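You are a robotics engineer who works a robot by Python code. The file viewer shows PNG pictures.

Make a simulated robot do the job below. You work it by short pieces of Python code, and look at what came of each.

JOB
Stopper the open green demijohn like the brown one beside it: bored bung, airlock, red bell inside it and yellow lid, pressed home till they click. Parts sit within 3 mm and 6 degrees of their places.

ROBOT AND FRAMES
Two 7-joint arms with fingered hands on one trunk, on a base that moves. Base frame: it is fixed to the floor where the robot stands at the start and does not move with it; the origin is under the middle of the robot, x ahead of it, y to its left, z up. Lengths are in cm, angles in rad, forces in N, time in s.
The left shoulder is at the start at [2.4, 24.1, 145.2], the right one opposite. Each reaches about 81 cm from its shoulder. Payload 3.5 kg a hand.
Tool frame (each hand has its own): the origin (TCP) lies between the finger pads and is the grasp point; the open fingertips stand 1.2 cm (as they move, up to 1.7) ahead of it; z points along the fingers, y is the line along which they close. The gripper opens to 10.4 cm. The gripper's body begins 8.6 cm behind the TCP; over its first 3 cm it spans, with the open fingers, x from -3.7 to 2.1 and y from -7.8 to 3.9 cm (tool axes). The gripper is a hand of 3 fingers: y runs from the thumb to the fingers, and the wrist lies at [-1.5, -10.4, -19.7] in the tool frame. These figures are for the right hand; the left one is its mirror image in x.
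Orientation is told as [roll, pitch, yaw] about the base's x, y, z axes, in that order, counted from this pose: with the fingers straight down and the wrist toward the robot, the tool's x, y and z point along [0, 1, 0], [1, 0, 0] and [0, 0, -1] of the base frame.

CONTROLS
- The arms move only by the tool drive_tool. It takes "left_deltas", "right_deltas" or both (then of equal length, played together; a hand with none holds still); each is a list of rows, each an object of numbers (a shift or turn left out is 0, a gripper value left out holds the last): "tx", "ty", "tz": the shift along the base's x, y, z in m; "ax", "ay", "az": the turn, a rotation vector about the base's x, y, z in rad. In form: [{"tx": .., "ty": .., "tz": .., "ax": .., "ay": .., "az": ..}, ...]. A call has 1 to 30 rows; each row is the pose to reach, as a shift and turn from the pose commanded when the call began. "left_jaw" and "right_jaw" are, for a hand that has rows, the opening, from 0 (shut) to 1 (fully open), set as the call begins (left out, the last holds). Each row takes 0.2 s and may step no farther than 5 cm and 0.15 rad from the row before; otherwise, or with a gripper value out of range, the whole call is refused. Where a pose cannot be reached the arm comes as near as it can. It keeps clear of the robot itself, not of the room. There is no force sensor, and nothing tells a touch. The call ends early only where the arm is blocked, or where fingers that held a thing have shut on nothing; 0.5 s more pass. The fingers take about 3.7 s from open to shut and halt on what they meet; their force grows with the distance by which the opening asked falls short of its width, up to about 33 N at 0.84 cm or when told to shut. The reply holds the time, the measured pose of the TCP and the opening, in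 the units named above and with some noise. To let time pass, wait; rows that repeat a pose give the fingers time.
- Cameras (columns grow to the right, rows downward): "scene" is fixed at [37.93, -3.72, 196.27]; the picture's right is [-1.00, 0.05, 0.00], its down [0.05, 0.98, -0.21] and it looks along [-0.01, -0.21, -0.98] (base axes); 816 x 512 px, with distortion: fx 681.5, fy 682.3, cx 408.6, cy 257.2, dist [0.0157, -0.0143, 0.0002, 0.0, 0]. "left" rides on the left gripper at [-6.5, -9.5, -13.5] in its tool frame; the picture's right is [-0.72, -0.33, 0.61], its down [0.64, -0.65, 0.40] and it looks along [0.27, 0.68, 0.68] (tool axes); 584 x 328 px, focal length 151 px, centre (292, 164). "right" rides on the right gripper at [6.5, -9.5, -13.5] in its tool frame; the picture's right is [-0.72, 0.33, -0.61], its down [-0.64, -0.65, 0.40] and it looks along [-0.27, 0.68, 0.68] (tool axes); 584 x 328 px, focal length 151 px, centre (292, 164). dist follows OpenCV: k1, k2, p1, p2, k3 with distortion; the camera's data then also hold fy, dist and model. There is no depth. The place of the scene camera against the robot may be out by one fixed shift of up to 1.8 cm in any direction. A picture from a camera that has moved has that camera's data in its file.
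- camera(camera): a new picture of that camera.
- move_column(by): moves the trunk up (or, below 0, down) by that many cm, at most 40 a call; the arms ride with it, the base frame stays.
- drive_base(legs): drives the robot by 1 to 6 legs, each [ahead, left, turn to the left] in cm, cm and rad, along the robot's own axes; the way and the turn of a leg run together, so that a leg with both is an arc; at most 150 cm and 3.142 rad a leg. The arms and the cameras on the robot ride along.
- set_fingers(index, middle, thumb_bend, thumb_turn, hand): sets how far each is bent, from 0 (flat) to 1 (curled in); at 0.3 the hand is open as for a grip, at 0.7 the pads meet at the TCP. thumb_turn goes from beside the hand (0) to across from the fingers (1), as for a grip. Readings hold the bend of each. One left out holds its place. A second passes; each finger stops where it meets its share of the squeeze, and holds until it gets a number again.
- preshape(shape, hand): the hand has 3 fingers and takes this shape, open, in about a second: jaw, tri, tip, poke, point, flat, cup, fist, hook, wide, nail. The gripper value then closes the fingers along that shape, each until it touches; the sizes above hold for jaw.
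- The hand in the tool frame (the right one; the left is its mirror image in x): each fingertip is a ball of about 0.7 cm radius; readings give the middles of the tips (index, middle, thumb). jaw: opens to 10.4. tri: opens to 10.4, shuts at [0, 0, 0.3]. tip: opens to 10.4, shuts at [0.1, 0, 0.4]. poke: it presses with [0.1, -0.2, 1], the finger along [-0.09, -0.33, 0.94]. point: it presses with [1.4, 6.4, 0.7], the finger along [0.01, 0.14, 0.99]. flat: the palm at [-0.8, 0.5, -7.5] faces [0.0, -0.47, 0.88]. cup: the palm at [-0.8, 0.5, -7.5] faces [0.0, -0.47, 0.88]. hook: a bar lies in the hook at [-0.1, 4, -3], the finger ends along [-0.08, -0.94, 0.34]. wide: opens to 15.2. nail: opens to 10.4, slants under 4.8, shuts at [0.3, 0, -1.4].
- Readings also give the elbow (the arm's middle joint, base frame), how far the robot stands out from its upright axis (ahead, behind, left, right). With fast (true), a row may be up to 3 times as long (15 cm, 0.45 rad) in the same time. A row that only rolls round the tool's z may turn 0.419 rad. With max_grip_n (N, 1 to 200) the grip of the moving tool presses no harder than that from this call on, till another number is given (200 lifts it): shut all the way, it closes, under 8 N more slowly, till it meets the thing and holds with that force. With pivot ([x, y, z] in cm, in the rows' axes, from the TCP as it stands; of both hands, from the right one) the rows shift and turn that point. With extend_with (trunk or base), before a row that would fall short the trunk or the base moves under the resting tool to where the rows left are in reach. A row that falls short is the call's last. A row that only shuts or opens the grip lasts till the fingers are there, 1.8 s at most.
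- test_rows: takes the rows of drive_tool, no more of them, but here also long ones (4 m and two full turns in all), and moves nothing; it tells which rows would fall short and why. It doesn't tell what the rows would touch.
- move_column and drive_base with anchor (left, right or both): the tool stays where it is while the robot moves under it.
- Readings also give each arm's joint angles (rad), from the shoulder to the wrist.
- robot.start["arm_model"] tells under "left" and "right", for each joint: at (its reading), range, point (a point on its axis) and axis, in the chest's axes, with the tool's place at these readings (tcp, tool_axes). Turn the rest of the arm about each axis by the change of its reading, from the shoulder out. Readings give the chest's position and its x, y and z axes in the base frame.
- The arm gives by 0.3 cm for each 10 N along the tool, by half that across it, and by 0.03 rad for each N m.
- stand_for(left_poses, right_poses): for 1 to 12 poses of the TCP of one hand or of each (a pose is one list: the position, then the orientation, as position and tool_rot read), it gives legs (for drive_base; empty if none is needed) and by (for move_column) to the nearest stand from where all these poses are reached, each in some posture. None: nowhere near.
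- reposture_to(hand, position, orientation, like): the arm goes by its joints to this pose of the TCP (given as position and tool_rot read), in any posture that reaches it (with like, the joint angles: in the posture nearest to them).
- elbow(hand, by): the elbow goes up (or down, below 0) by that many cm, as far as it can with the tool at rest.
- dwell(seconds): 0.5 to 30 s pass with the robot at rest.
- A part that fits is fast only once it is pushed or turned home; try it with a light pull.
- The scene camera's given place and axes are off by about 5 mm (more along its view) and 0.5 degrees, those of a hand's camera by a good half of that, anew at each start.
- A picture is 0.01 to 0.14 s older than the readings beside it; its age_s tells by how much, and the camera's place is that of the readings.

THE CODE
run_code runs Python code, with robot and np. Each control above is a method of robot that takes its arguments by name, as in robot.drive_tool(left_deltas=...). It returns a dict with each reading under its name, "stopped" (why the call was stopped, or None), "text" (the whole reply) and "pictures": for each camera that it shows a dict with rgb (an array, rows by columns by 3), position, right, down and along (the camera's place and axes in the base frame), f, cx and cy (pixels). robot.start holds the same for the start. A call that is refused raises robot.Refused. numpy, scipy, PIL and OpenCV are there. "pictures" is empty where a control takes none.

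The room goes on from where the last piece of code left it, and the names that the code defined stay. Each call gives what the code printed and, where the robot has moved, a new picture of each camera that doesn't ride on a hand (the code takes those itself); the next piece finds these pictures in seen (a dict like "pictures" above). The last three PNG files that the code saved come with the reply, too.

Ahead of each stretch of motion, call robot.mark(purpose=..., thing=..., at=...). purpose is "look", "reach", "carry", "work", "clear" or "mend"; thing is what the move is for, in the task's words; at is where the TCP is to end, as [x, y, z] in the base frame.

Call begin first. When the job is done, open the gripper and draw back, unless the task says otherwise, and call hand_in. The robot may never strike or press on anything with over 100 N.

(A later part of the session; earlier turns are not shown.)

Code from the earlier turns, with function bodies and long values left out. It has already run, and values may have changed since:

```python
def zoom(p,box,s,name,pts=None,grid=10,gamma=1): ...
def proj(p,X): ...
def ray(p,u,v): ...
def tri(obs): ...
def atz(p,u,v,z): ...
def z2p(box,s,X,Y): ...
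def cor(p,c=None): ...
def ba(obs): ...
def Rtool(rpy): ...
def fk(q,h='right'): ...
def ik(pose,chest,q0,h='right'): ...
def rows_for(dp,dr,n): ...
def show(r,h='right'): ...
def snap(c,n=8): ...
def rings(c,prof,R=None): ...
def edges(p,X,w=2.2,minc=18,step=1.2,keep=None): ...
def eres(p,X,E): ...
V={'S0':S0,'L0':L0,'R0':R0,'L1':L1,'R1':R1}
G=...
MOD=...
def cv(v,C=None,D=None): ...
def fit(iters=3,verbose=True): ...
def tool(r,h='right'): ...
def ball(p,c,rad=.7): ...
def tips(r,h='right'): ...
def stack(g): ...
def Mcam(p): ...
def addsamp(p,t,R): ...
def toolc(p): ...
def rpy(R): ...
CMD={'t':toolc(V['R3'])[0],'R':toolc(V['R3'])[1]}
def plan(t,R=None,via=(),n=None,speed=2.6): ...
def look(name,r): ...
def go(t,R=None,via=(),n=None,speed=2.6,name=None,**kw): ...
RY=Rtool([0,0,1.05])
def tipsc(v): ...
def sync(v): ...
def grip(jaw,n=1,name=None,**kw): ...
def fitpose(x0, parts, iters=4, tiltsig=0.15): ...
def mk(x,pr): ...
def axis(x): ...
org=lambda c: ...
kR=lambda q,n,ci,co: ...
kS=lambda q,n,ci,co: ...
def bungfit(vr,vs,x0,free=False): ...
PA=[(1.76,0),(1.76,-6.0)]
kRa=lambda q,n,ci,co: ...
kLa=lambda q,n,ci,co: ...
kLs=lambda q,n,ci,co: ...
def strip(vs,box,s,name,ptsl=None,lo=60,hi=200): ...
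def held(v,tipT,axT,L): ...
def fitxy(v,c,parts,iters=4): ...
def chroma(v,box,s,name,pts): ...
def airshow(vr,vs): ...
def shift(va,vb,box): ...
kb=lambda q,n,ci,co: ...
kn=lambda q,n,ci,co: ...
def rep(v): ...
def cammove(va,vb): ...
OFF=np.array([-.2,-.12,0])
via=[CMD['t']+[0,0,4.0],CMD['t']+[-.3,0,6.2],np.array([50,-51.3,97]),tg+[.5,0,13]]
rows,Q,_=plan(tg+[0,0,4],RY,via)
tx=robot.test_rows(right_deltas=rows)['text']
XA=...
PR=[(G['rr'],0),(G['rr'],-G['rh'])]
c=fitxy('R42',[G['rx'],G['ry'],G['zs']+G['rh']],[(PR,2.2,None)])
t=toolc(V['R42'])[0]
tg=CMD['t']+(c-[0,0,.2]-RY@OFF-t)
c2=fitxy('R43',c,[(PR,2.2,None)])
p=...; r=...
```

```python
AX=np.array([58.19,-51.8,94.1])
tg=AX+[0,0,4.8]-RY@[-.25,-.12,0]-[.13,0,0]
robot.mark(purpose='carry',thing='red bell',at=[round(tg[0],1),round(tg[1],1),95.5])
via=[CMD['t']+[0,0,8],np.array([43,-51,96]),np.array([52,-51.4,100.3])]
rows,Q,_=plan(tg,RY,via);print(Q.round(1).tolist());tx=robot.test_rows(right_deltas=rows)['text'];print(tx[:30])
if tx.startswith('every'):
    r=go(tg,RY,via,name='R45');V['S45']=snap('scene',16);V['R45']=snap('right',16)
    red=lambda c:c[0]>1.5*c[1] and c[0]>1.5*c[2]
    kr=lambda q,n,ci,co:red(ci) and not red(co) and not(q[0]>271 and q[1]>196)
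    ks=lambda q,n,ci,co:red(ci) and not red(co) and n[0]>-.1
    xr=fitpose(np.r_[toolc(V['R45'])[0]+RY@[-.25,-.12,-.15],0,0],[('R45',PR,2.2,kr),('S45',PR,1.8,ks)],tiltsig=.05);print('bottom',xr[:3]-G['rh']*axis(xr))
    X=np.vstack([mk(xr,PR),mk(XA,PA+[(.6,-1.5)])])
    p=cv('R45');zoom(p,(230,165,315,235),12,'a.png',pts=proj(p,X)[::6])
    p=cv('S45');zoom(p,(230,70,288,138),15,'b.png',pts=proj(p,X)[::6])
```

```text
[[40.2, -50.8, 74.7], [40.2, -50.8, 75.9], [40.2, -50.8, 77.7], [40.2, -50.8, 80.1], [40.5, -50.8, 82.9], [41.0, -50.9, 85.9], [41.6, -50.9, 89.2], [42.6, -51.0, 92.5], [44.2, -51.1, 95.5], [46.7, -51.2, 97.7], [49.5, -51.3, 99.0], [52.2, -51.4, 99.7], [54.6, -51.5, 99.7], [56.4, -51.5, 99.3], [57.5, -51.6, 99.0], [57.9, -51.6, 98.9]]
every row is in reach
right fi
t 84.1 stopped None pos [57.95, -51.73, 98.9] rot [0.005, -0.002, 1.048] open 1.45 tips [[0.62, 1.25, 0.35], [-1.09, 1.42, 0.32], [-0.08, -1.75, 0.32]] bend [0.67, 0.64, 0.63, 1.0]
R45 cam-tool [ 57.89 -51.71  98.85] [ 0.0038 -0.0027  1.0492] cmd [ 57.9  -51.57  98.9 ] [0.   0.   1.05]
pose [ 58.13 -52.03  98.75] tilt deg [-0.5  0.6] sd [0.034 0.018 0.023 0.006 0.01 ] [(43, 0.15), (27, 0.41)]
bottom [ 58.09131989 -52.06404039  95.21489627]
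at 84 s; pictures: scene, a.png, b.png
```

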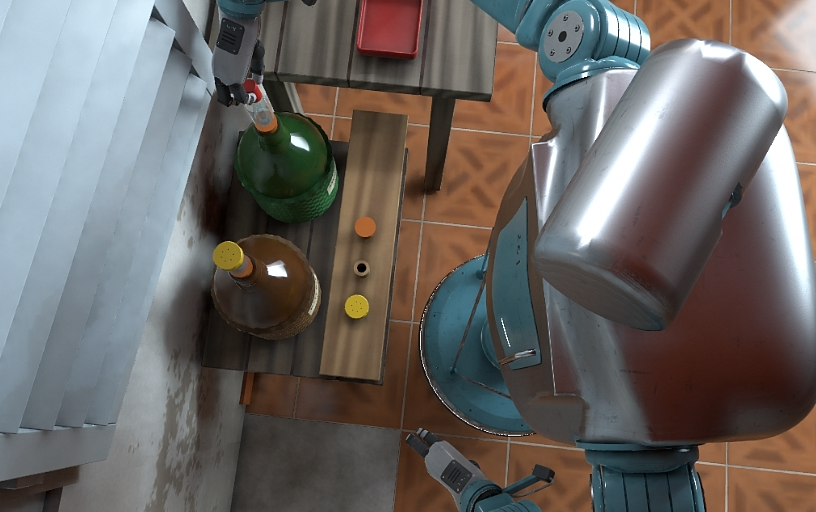

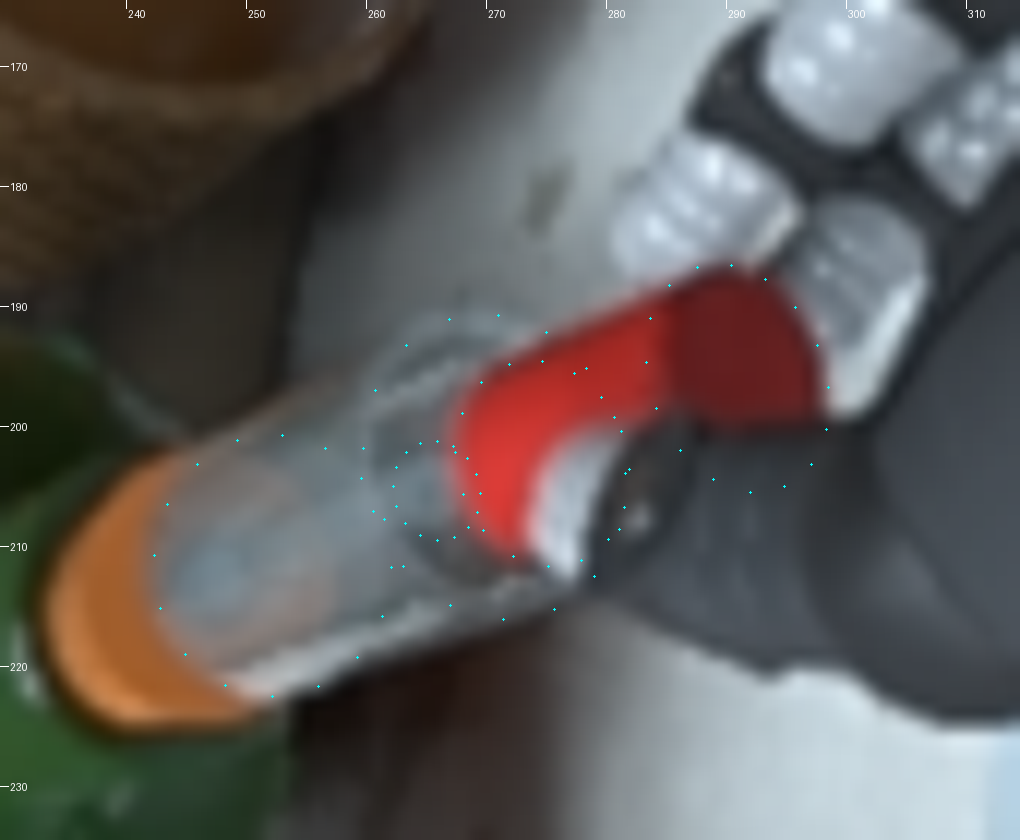

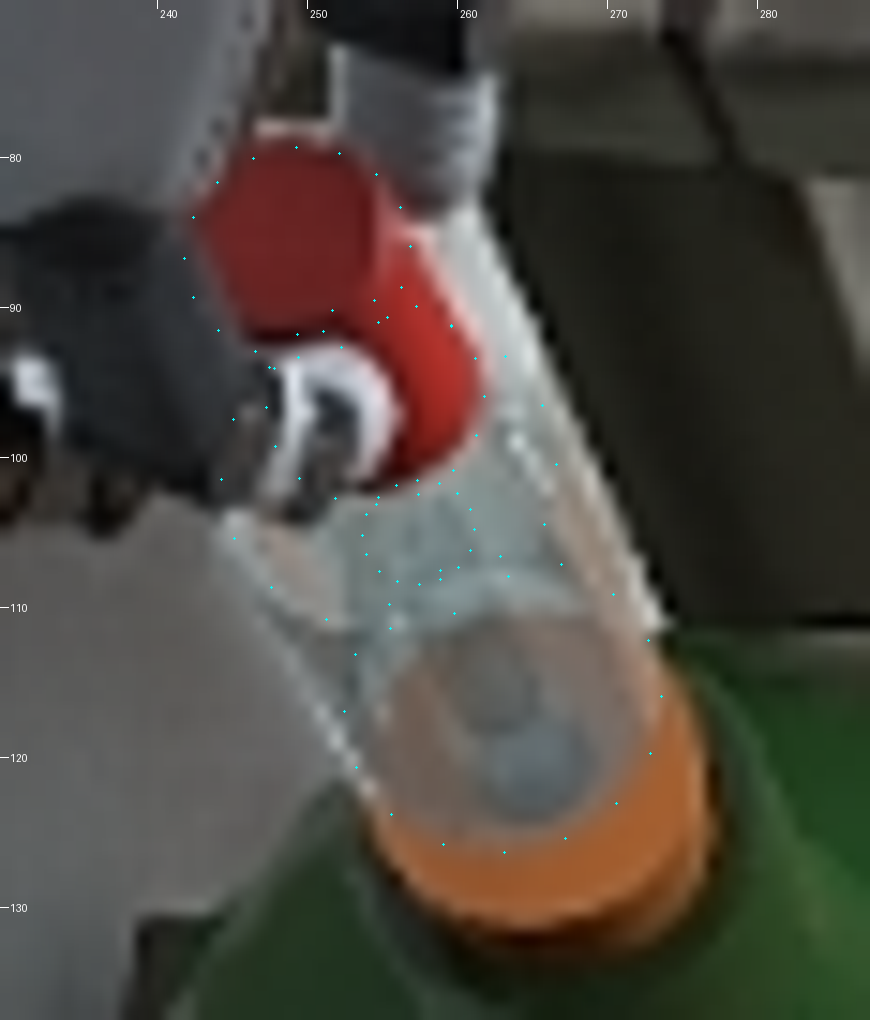

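```python
tg=CMD['t']+[.04,.2,0];tg[2]=95.45
r=go(tg,RY,via=[tg+[0,0,2.0]],n=7,name='R46');V['S46']=snap('scene',16);V['R46']=snap('right',16)
xr2=fitpose(np.r_[xr[:3]+toolc(V['R46'])[0]-toolc(V['R45'])[0],xr[3:]],[('R46',PR,2.2,kr),('S46',PR,1.8,ks)],tiltsig=.01);print('bottom',xr2[:3]-G['rh']*axis(xr2))
X=np.vstack([mk(xr2,PR),mk(XA,PA)])
p=cv('R46');zoom(p,(235,165,315,230),13,'a.png',pts=proj(p,X)[::6])
p=cv('S46');zoom(p,(232,76,288,138),16,'b.png',pts=proj(p,X)[::6])
```

```text
t 85.9 stopped None pos [58.15, -51.46, 95.42] rot [0.002, -0.003, 1.049] open 1.45 tips [[0.62, 1.25, 0.35], [-1.09, 1.42, 0.32], [-0.08, -1.75, 0.32]] bend [0.67, 0.64, 0.64, 1.0]
R46 cam-tool [ 58.15 -51.39  95.46] [ 0.001  -0.0024  1.0496] cmd [ 57.94 -51.37  95.45] [0.   0.   1.05]
pose [ 58.28 -51.78  95.5 ] tilt deg [-0.4  0.1] sd [0.025 0.014 0.021 0.005 0.008] [(30, 0.21), (23, 0.25)]
bottom [ 58.27378494 -51.81061389  91.96996655]
at 86 s; pictures: scene, a.png, b.png
```

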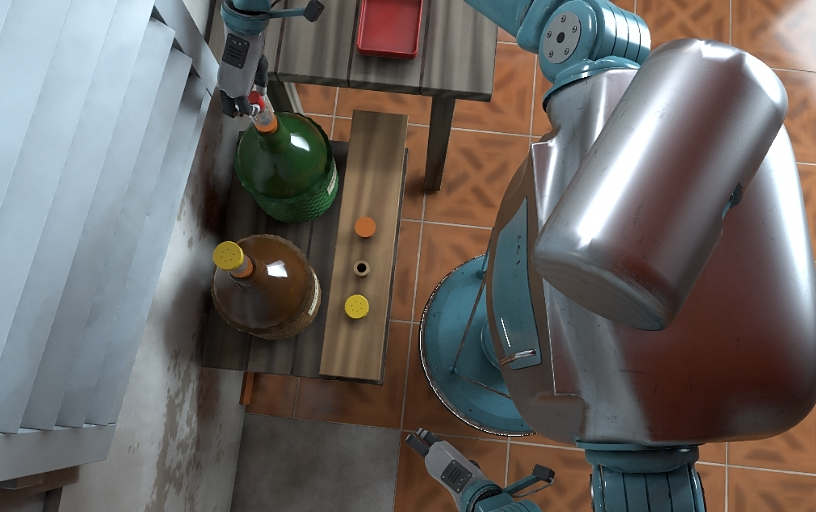

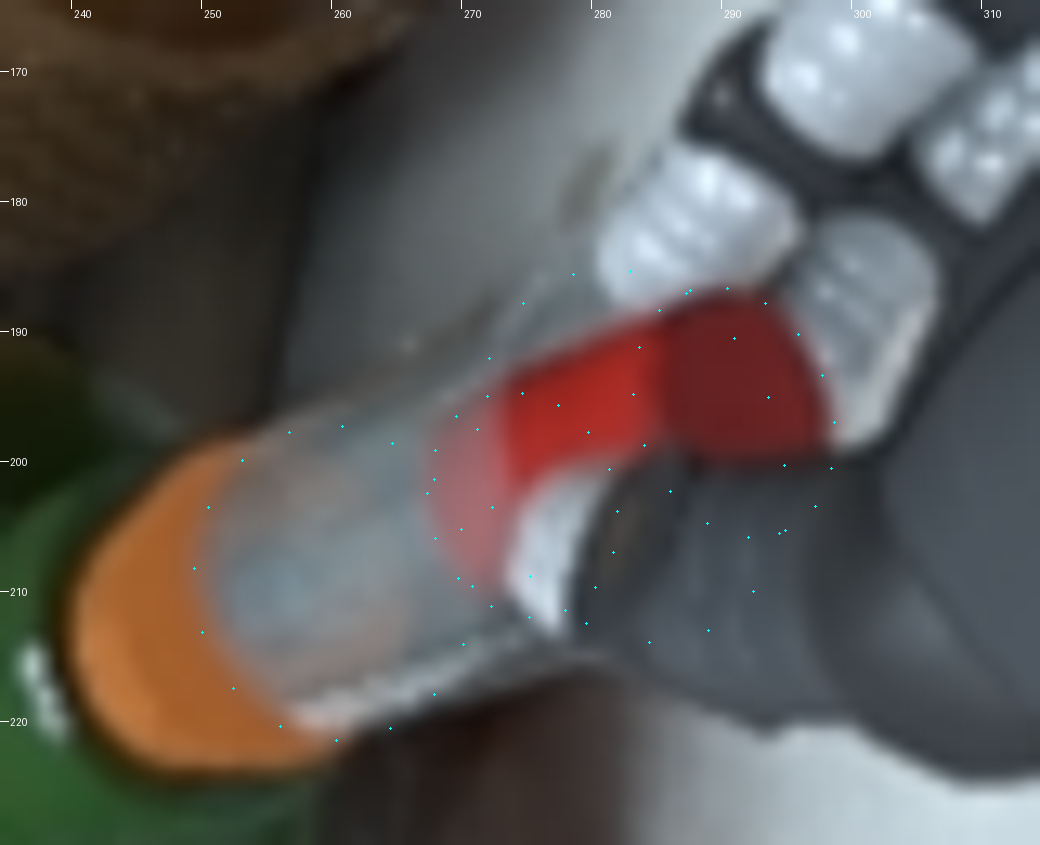

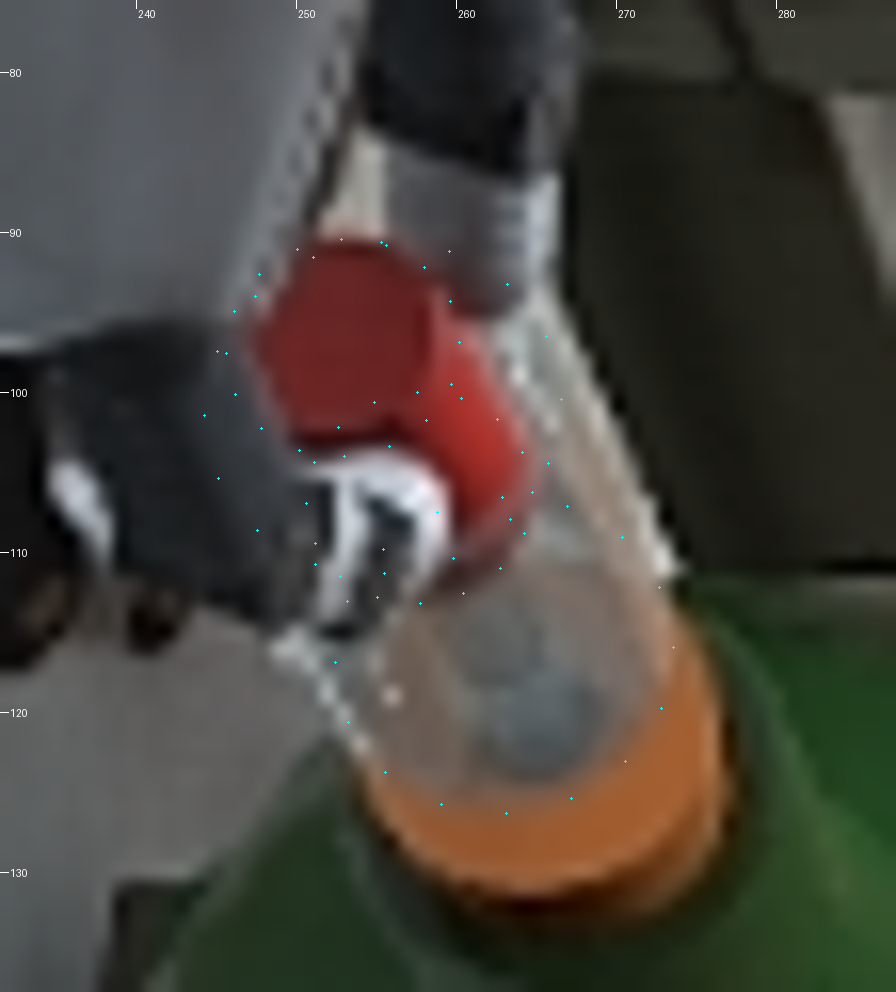

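```python
robot.mark(purpose='clear',thing='red bell',at=[58.0,-51.4,95.5])
r=grip(0.42,name='R47');V['S47']=snap('scene',16);V['R47']=snap('right',16)
red2=lambda c:c[0]>1.2*c[1] and c[0]>1.15*c[2] and c[2]>.85*c[1]
k2=lambda q,n,ci,co:red2(ci) and not red2(co)
xr3=fitpose(np.r_[58.19,-51.8,92.9,0,0],[('R47',PR,2.2,k2),('S47',PR,1.8,lambda q,n,ci,co:k2(q,n,ci,co) and n[0]>-.5)],tiltsig=.1);print('bottom',xr3[:3]-G['rh']*axis(xr3))
X=np.vstack([mk(xr3,PR),mk(XA,PA)])
p=cv('R47');zoom(p,(235,165,315,230),13,'a.png',pts=proj(p,X)[::6])
p=cv('S47');zoom(p,(232,76,288,138),16,'b.png',pts=proj(p,X)[::6])
yel=lambda c:c[0]>1.5*c[2] and c[1]>1.4*c[2]
k3=lambda q,n,ci,co:red2(ci) and not red2(co) and not yel(co) and co[2]>co[0]*.9
xo=fitpose(np.r_[G['ox'],G['oy'],92.9,0,0],[(v,PR,1.8,k3) for v in ['R0','R1','R2','R8','L0','L1']],tiltsig=.01);print(G['ox'],G['oy'],G['olz'],G['obz'])
```

```text
t 87.3 stopped None pos [58.15, -51.45, 95.43] rot [0.002, -0.003, 1.049] open 4.35 tips [[0.58, 2.86, 0.42], [-1.08, 2.91, 0.44], [0.04, -3.03, 0.33]] bend [0.53, 0.53, 0.54, 1.0]
R47 cam-tool [ 58.15 -51.38  95.48] [ 0.0011 -0.0027  1.0494] cmd [ 57.94 -51.37  95.45] [0.   0.   1.05]
pose [ 58.43 -51.87  92.95] tilt deg [-0.6 -0.8] sd [0.014 0.011 0.023 0.006 0.006] [(57, 0.44), (28, 0.37)]
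bottom [ 58.47893143 -51.90440158  89.42131603]
pose [ 62.67 -27.17  93.06] tilt deg [ 1.3 -0.4] sd [0.02  0.009 0.011 0.004 0.007] [(20, 0.11), (26, 0.09), (25, 0.09), (18, 0.06), (26, 0.11), (22, 0.14)]
62.64628047555275 -27.117719210010637 94.2917038261136 86.24622983709521
at 87 s; pictures: scene, a.png, b.png
```

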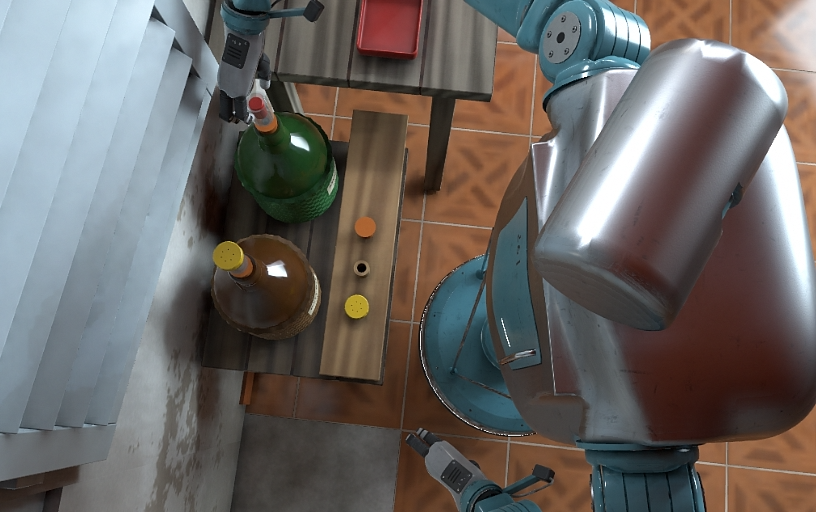

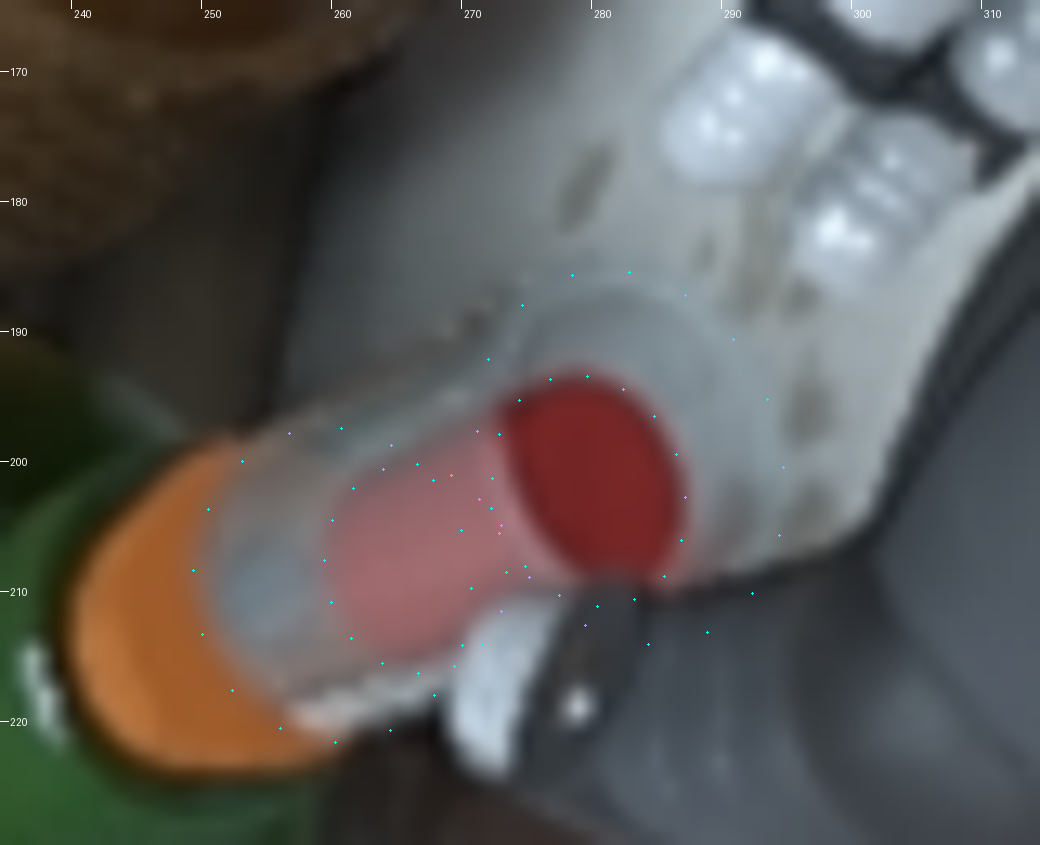

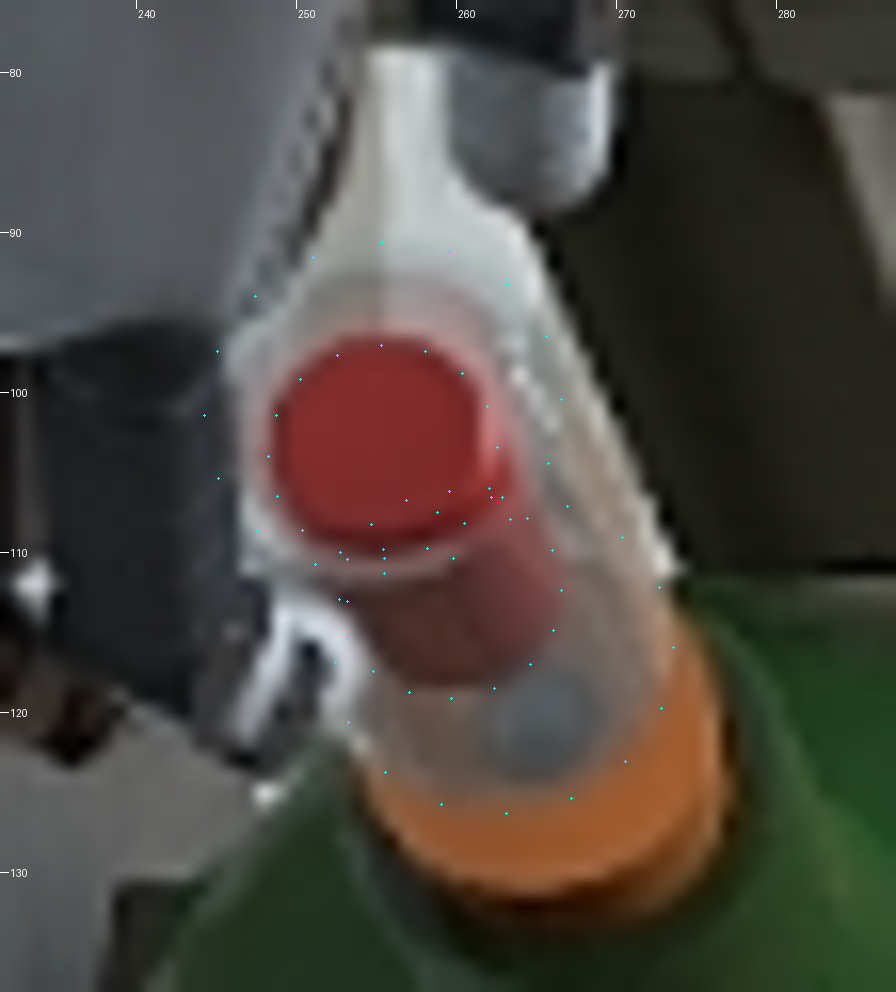

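```python
def centring(vr,vs,zb=93.0):
    kk=lambda q,n,ci,co:org(ci) and not org(co) and n[0]<.2
    dark=lambda q,n,ci,co:ci[0]>1.7*ci[1] and ci[0]>1.7*ci[2] and not(co[0]>1.5*co[1])
    kb2=lambda q,n,ci,co:k2(q,n,ci,co) and ci[0]<1.7*ci[1]
    kc=lambda q,n,ci,co:org(co) and not org(ci)
    for v in (vr,vs):
        if v is None:continue
        print(v,'bell top',fitxy(v,[58.35,-51.85,zb],[([(1.1,0)],2,lambda q,n,ci,co:dark(q,n,ci,co) and (n[0]-.45*n[1]>0 if v[0]=='R' else n[0]*.45+n[1]<0.1))])[:2].round(2),
          'whole',fitxy(v,[58.35,-51.85,zb],[(PR,2,lambda q,n,ci,co:dark(q,n,ci,co) or k2(q,n,ci,co))])[:2].round(2),
          'cup base',fitxy(v,[58.19,-51.8,88.1],[([(1.76,0)],2,kc)])[:2].round(2),
          'cup',fitxy(v,[58.19,-51.8,94.1],[(PA,1.8,lambda q,n,ci,co:not red2(ci))])[:2].round(2))
centring('R47','S47');centring(None,'S42') if False else None
print('S42 cup',fitxy('S42',AX,[(PA,1.8,None)]),'inner',fitxy('S42',AX,[([(1.52,0)],1.2,None)]))
X=np.vstack([rings([58.2,-51.84,0],[(1.14,93.0),(1.14,89.47)]),mk(XA+[0,-.04,0,0,0],PA)])
strip(['R47','R47'],(245,178,300,226),13,'a.png',[proj(cv('R47'),X)[::3],None],lo=30,hi=190)
strip(['S47','S47'],(238,85,280,135),17,'b.png',[proj(cv('S47'),X)[::3],None],lo=20,hi=220)
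```

```text
R47 bell top [ 58.41 -51.84] whole [ 58.41 -51.88] cup base [ 58.28 -51.7 ] cup [ 58.26 -51.65]
S47 bell top [ 58.47 -51.99] whole [ 58.48 -51.94] cup base [ 58.22 -51.96] cup [ 57.98 -51.98]
S42 cup [ 58.28481204 -51.80721427  94.1       ] inner [ 58.19598639 -51.75766617  94.1       ]
at 87 s; pictures: a.png, b.png
```

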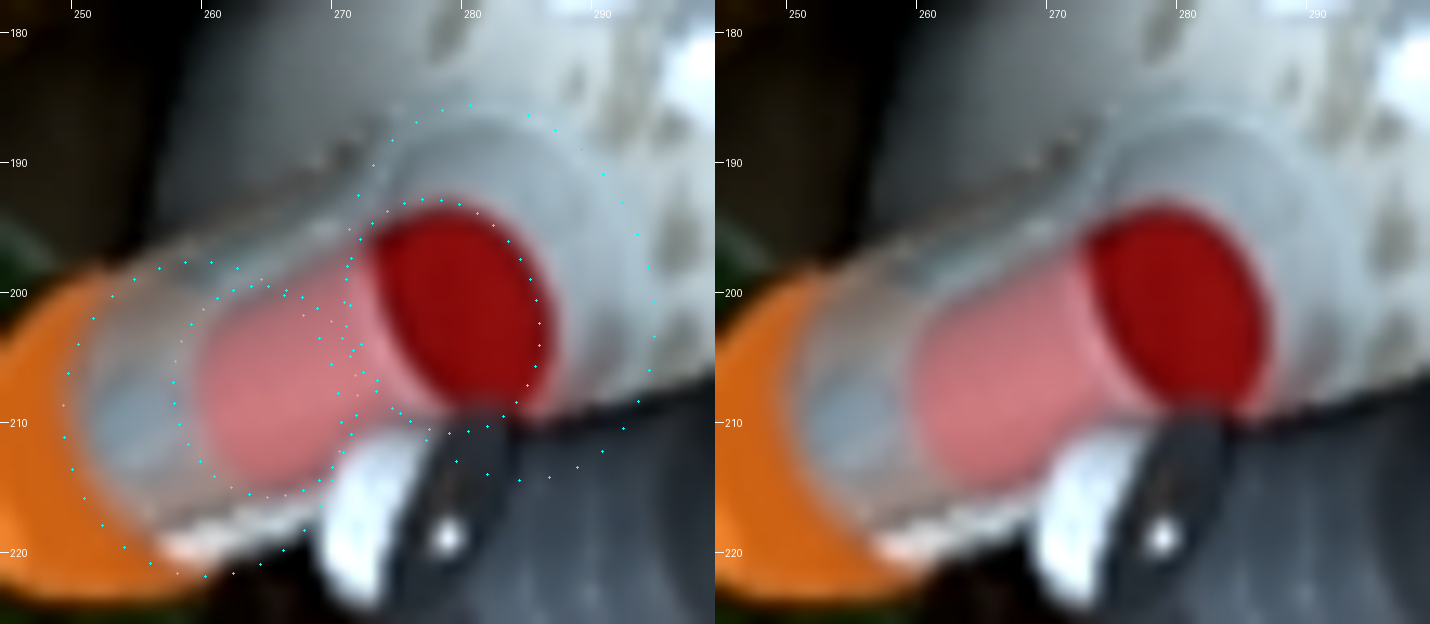

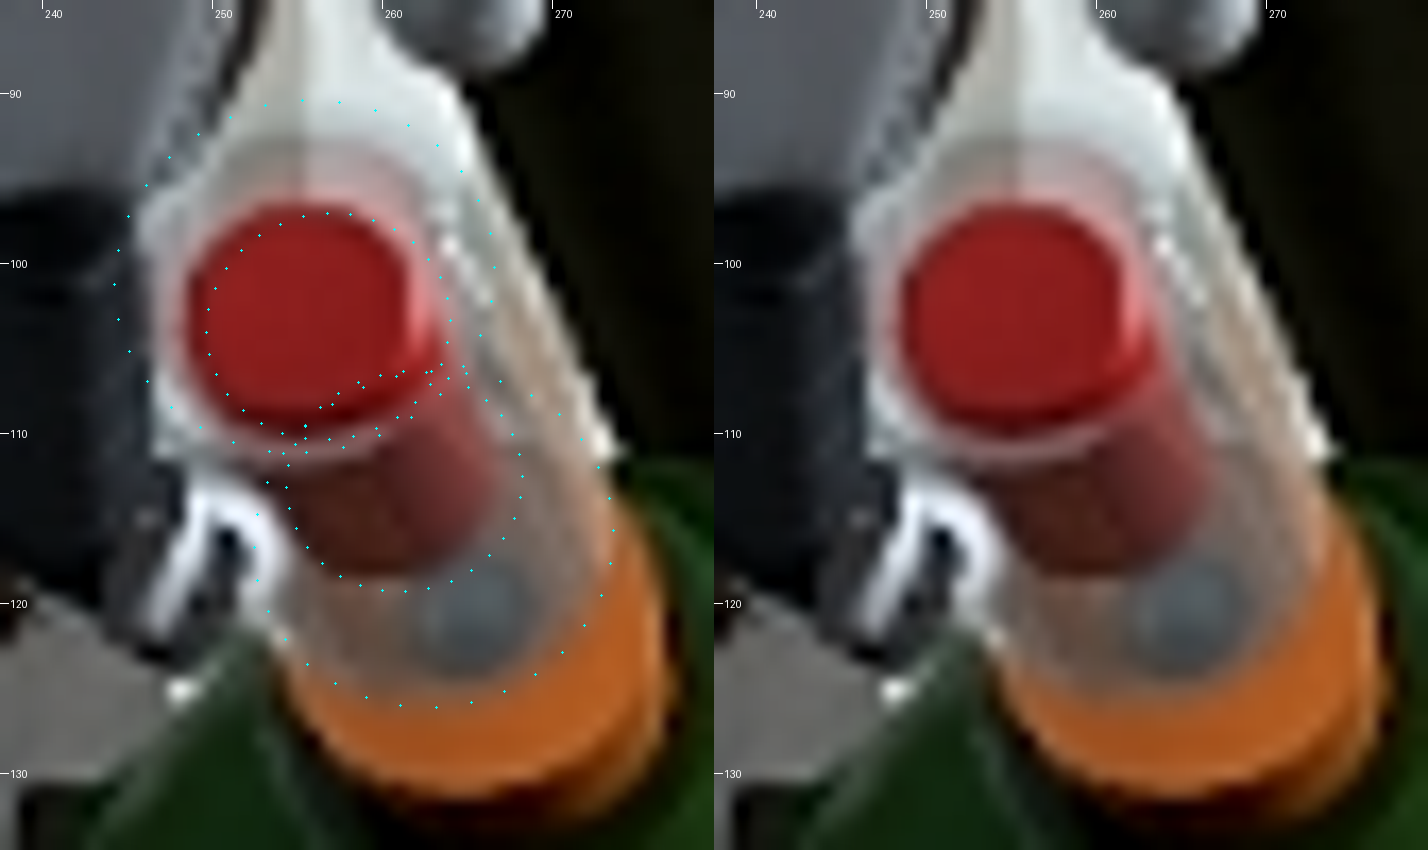

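```python
robot.mark(purpose='work',thing='red bell',at=[58.2,-51.8,94.0])
bell=np.array([58.33,-51.9])
tg=np.r_[bell,96.6]-RY@[.13,-.1,0]-[.17,-.03,0]
r=go(tg,RY,n=3)
r=robot.preshape(shape='poke',hand='right');show(r);look('R48',r);V['S48']=snap('scene',12)
print(tipsc('R48').round(2))
p=cv('R48');zoom(p,(235,155,325,235),11,'a.png',pts=np.vstack([proj(p,ball(p,c)) for c in tipsc('R48')]+[proj(p,mk(XA,PA))[::6]]))
p=cv('S48');zoom(p,(225,70,288,138),14,'b.png',pts=np.vstack([proj(p,ball(p,c)) for c in tipsc('R48')]))
centring('R48',None)
```

```text
t 88.2 stopped None pos [58.45, -51.96, 96.62] rot [0.002, -0.003, 1.049] open 4.36 tips [[0.58, 2.86, 0.42], [-1.08, 2.91, 0.44], [0.04, -3.03, 0.33]] bend [0.53, 0.53, 0.54, 1.0]
t 89.8 stopped None pos [58.44, -51.95, 96.58] rot [0.002, -0.004, 1.05] open 0.0 tips [[0.2, 0.61, 0.42], [-0.87, -0.46, -4.2], [1.03, 0.07, -3.9]] bend [0.67, 0.9, 1.0, 0.95]
R48 cam-tool [ 58.37 -51.87  96.61] [ 0.0031 -0.0041  1.0499] cmd [ 58.32 -51.85  96.6 ] [0.   0.   1.05]
[[ 58.5  -51.24  96.19]
 [ 58.9  -52.73 100.8 ]
 [ 57.52 -51.32 100.51]]
R48 bell top [ 58.37 -51.83] whole [ 58.37 -51.87] cup base [ 58.21 -51.67] cup [ 58.19 -51.67]
at 90 s; pictures: scene, a.png, b.png
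```

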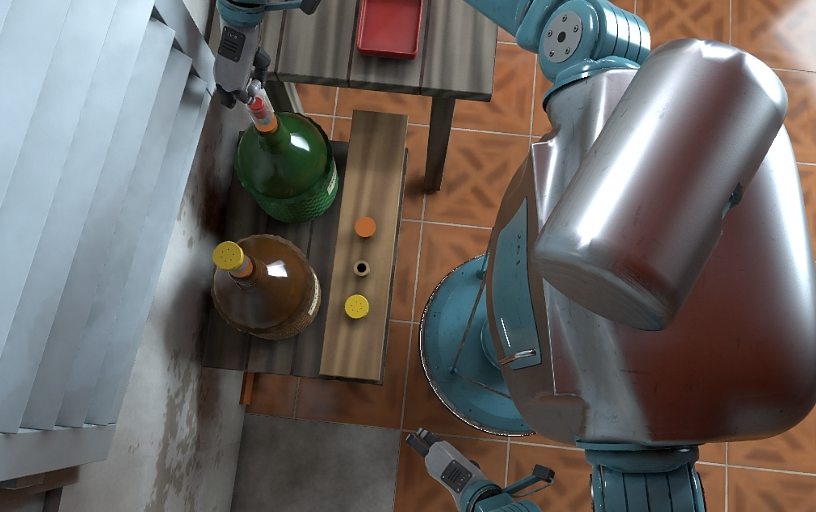

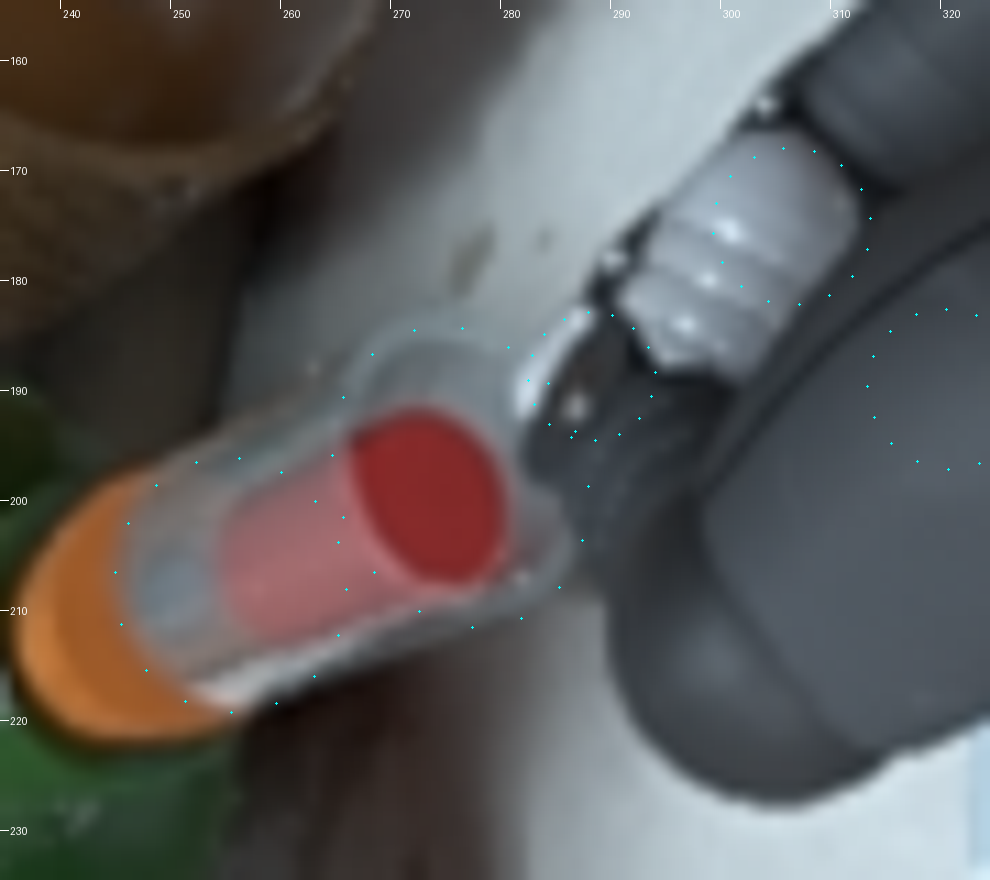

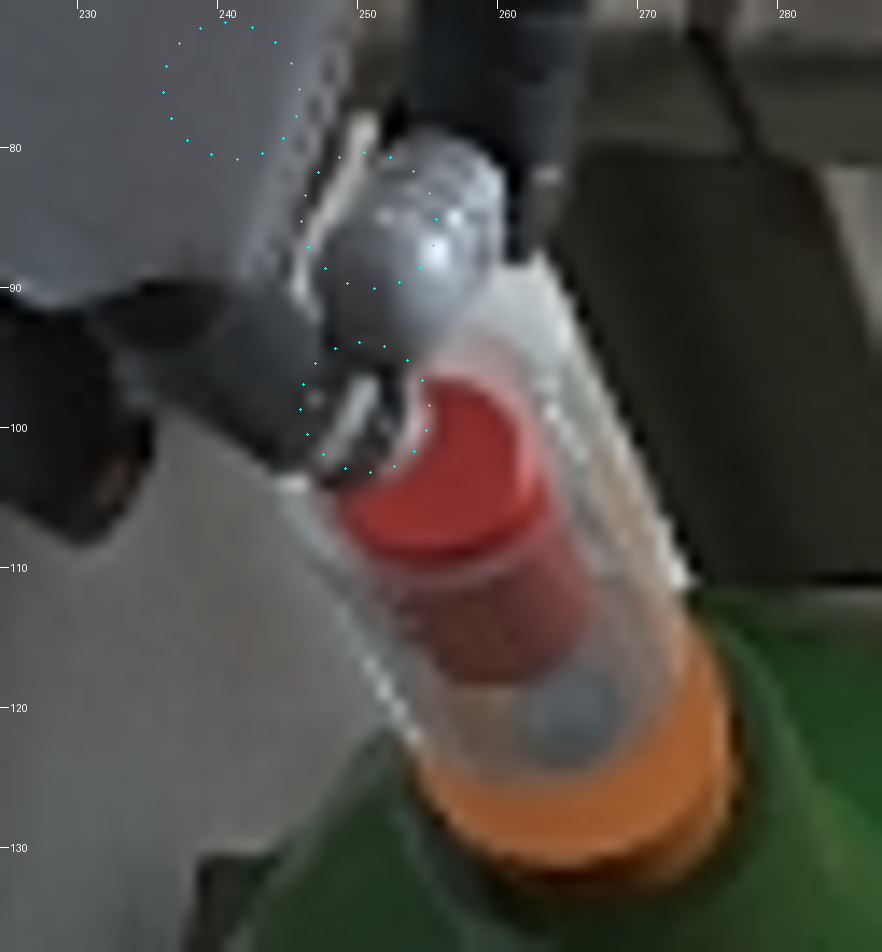

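```python
r=go(CMD['t']+[-.23,-.6,-1.7],RY,n=4,name='R49');V['S49']=snap('scene',12)
def pokeshow(k):
    vr,vs='R'+k,'S'+k;print('tip',tipsc(vr)[0].round(2))
    p=cv(vr);zoom(p,(240,165,315,230),13,'a.png',pts=np.vstack([proj(p,ball(p,tipsc(vr)[0])),proj(p,mk(XA,PA))[::6]]))
    p=cv(vs);zoom(p,(232,82,284,138),16,'b.png',pts=proj(p,ball(p,tipsc(vs)[0])))
    print('bell foot shift px',shift('S47',vs,(255,112,269,121)),'bung',shift('S13',vs,(260,127,270,132)))
    kc=lambda q,n,ci,co:org(co) and not org(ci)
    a=fitxy(vr,[58.3,-51.8,93.0],[(PR,2,lambda q,n,ci,co:k2(q,n,ci,co) and ci[0]<1.7*ci[1] and n[0]<.3)]);b=fitxy(vr,[58.19,-51.75,88.1],[([(1.76,0)],2,kc)]);print('bell foot',a[:2].round(2),'cup',b[:2].round(2),'off',(a-b)[:2].round(2))
pokeshow('49')
```

```text
t 91.0 stopped None pos [58.18, -52.52, 94.97] rot [0.005, -0.003, 1.048] open 0.0 tips [[0.19, 0.0, 0.26], [-0.95, -0.38, -4.7], [0.63, -0.26, -4.09]] bend [0.71, 0.93, 1.0, 1.0]
R49 cam-tool [ 58.22 -52.62  94.9 ] [ 0.0002 -0.0028  1.0466] cmd [ 58.09 -52.45  94.9 ] [0.   0.   1.05]
tip [ 58.05 -52.53  94.64]
Traceback (most recent call last):
  File "code59", line 10, in <module>
    pokeshow('49')
    ~~~~~~~~^^^^^^
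  File "code59", line 6, in pokeshow
    p=cv(vs);zoom(p,(232,82,284,138),16,'b.png',pts=proj(p,ball(p,tipsc(vs)[0])))
                                                                  ~~~~~^^^^
  File "code17", line 10, in tipsc
    t,R=toolc(V[v]);return t+np.array(RD[v]['right_fingertips'])@R.T
                                      ~~^^^
KeyError: 'S49'
at 91 s; pictures: scene, a.png
```

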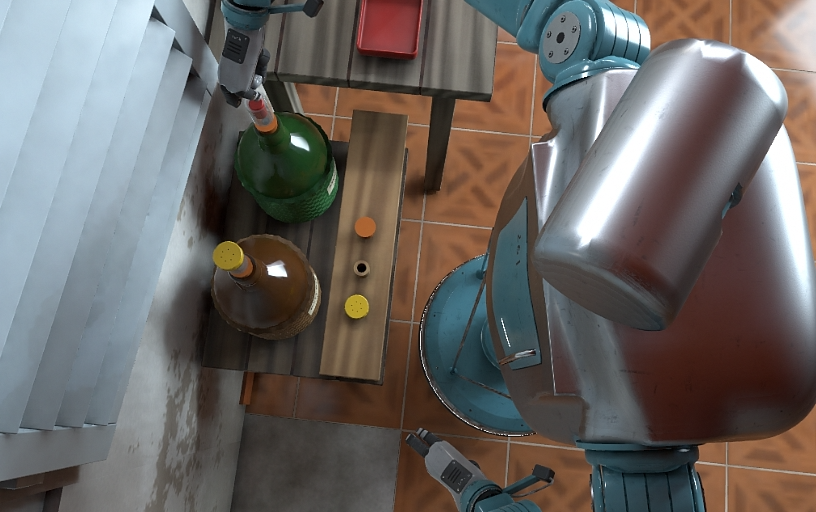

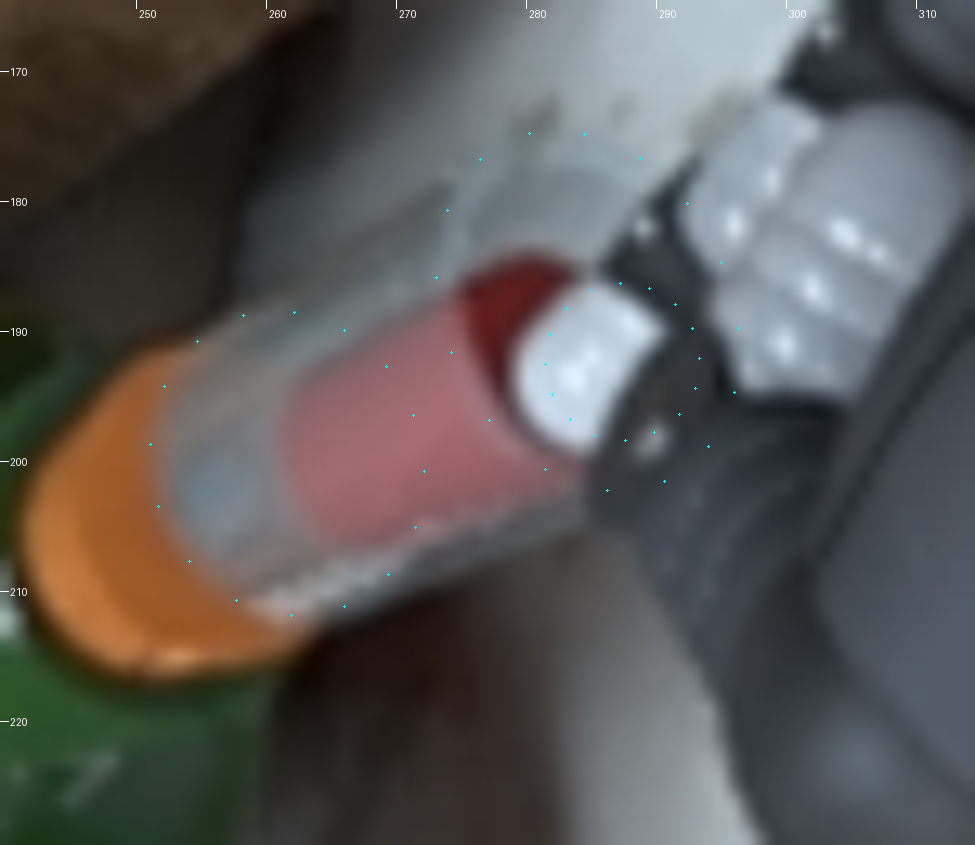

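```python
def pokeshow(k):
    vr,vs='R'+k,'S'+k;print('tip',tipsc(vr)[0].round(2))
    p=cv(vr);zoom(p,(240,165,315,230),13,'a.png',pts=np.vstack([proj(p,ball(p,tipsc(vr)[0])),proj(p,mk(XA,PA))[::6]]))
    p=cv(vs);zoom(p,(232,82,284,138),16,'b.png',pts=proj(p,ball(p,tipsc(vr)[0])))
    print('bell foot shift px',shift('S47',vs,(255,112,269,121)),'bung',shift('S13',vs,(260,127,270,132)))
    foot(vr)
def foot(vr):
    kc=lambda q,n,ci,co:org(co) and not org(ci)
    a=fitxy(vr,[58.3,-51.8,93.0],[(PR,2,lambda q,n,ci,co:k2(q,n,ci,co) and ci[0]<1.7*ci[1] and n[0]<.3)]);b=fitxy(vr,[58.19,-51.75,88.1],[([(1.76,0)],2,kc)]);print(vr,'bell foot',a[:2].round(2),'cup',b[:2].round(2),'off',(a-b)[:2].round(2))
for v in ['R47','R48','R49']:foot(v)
tg=np.r_[CMD['t'][:2]+[.25,.6],93.85]
r=go(tg,RY,via=[tg+[0,0,.8]],n=5,name='R50');V['S50']=snap('scene',12);pokeshow('50')
```

```text
R47 bell foot [ 58.44 -51.89] cup [ 58.28 -51.7 ] off [ 0.16 -0.19]
R48 bell foot [ 58.39 -51.88] cup [ 58.21 -51.67] off [ 0.18 -0.2 ]
R49 bell foot [ 58.45 -52.04] cup [ 58.25 -51.85] off [ 0.2  -0.19]
t 92.5 stopped None pos [58.52, -51.7, 94.24] rot [-0.003, -0.009, 1.047] open 0.0 tips [[0.14, -0.07, 0.31], [-0.95, -0.38, -4.7], [0.63, -0.26, -4.09]] bend [0.71, 0.93, 1.0, 1.0]
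R50 cam-tool [ 58.49 -51.83  94.41] [-0.0008 -0.0101  1.0473] cmd [ 58.34 -51.85  93.85] [0.   0.   1.05]
tip [ 58.34 -51.82  94.1 ]
bell foot shift px [ 0.18 -0.22] bung [ 0.14 -0.01]
R50 bell foot [ 58.39 -51.96] cup [ 58.21 -51.72] off [ 0.17 -0.24]
at 92 s; pictures: scene, a.png, b.png
```

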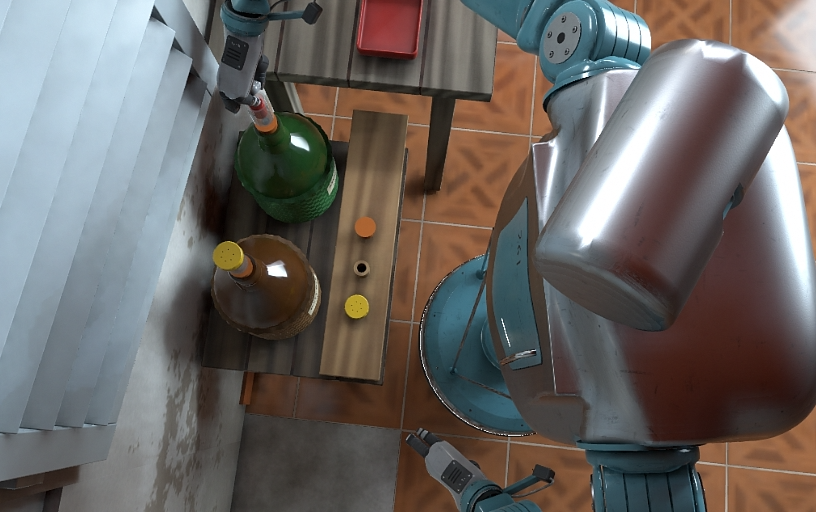

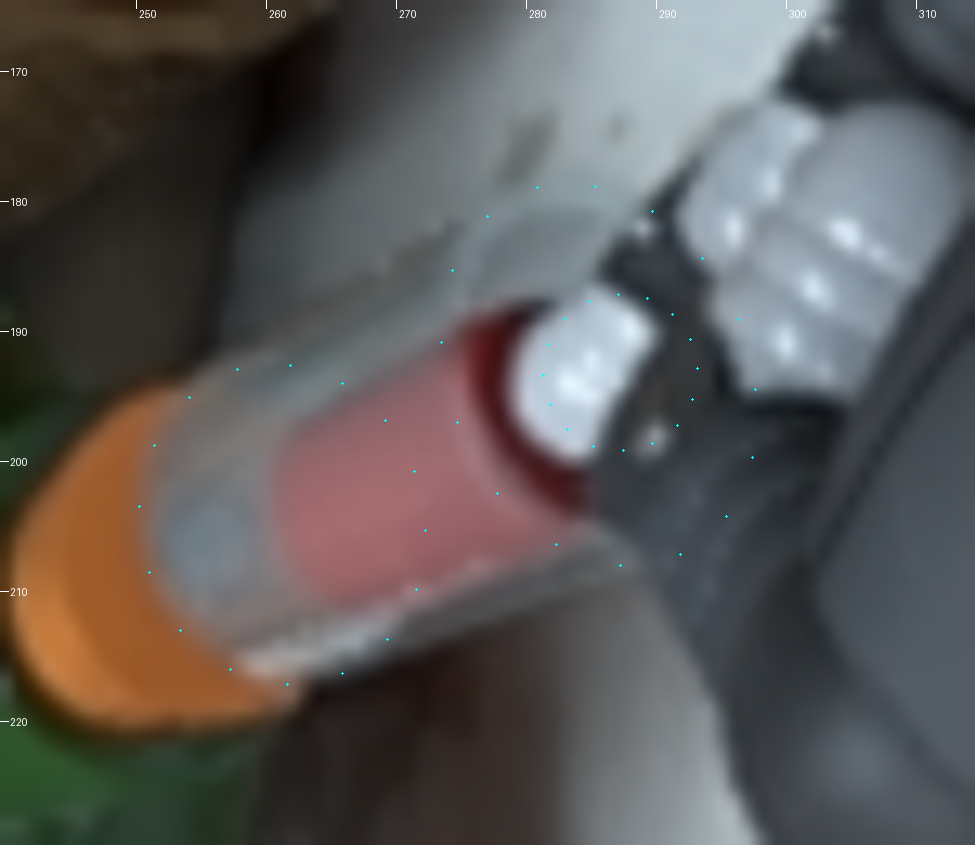

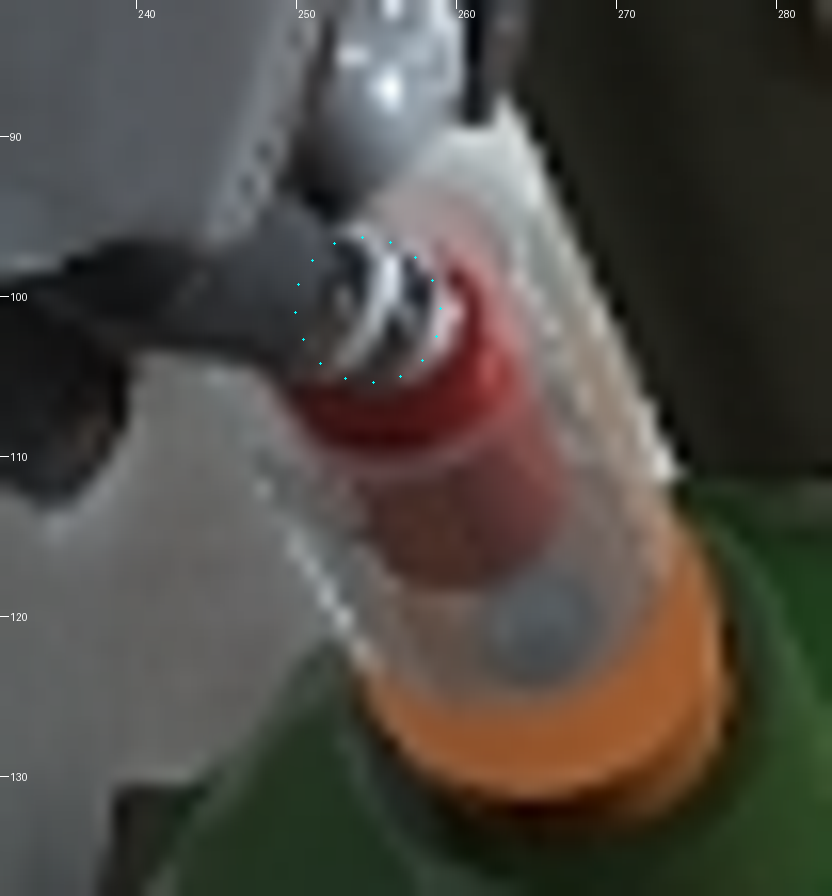

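```python
a=np.r_[CMD['t'][:2]+[0,.05],94.17]
r=go(a+[-.24,.2,0],RY,via=[a],n=6,name='R51');V['S51']=snap('scene',12);pokeshow('51')
```

```text
t 94.2 stopped None pos [58.17, -51.55, 94.38] rot [0.0, -0.004, 1.049] open 0.0 tips [[0.15, 0.15, 0.34], [-0.95, -0.38, -4.7], [0.63, -0.26, -4.09]] bend [0.7, 0.93, 1.0, 1.0]
R51 cam-tool [ 58.33 -51.61  94.35] [ 0.0003 -0.0058  1.0481] cmd [ 58.1  -51.6   94.17] [0.   0.   1.05]
tip [ 58.27 -51.4   94.01]
bell foot shift px [ 0.39 -0.45] bung [0.06 0.06]
R51 bell foot [ 58.39 -52.06] cup [ 58.27 -51.79] off [ 0.12 -0.28]
at 94 s; pictures: scene, a.png, b.png
```

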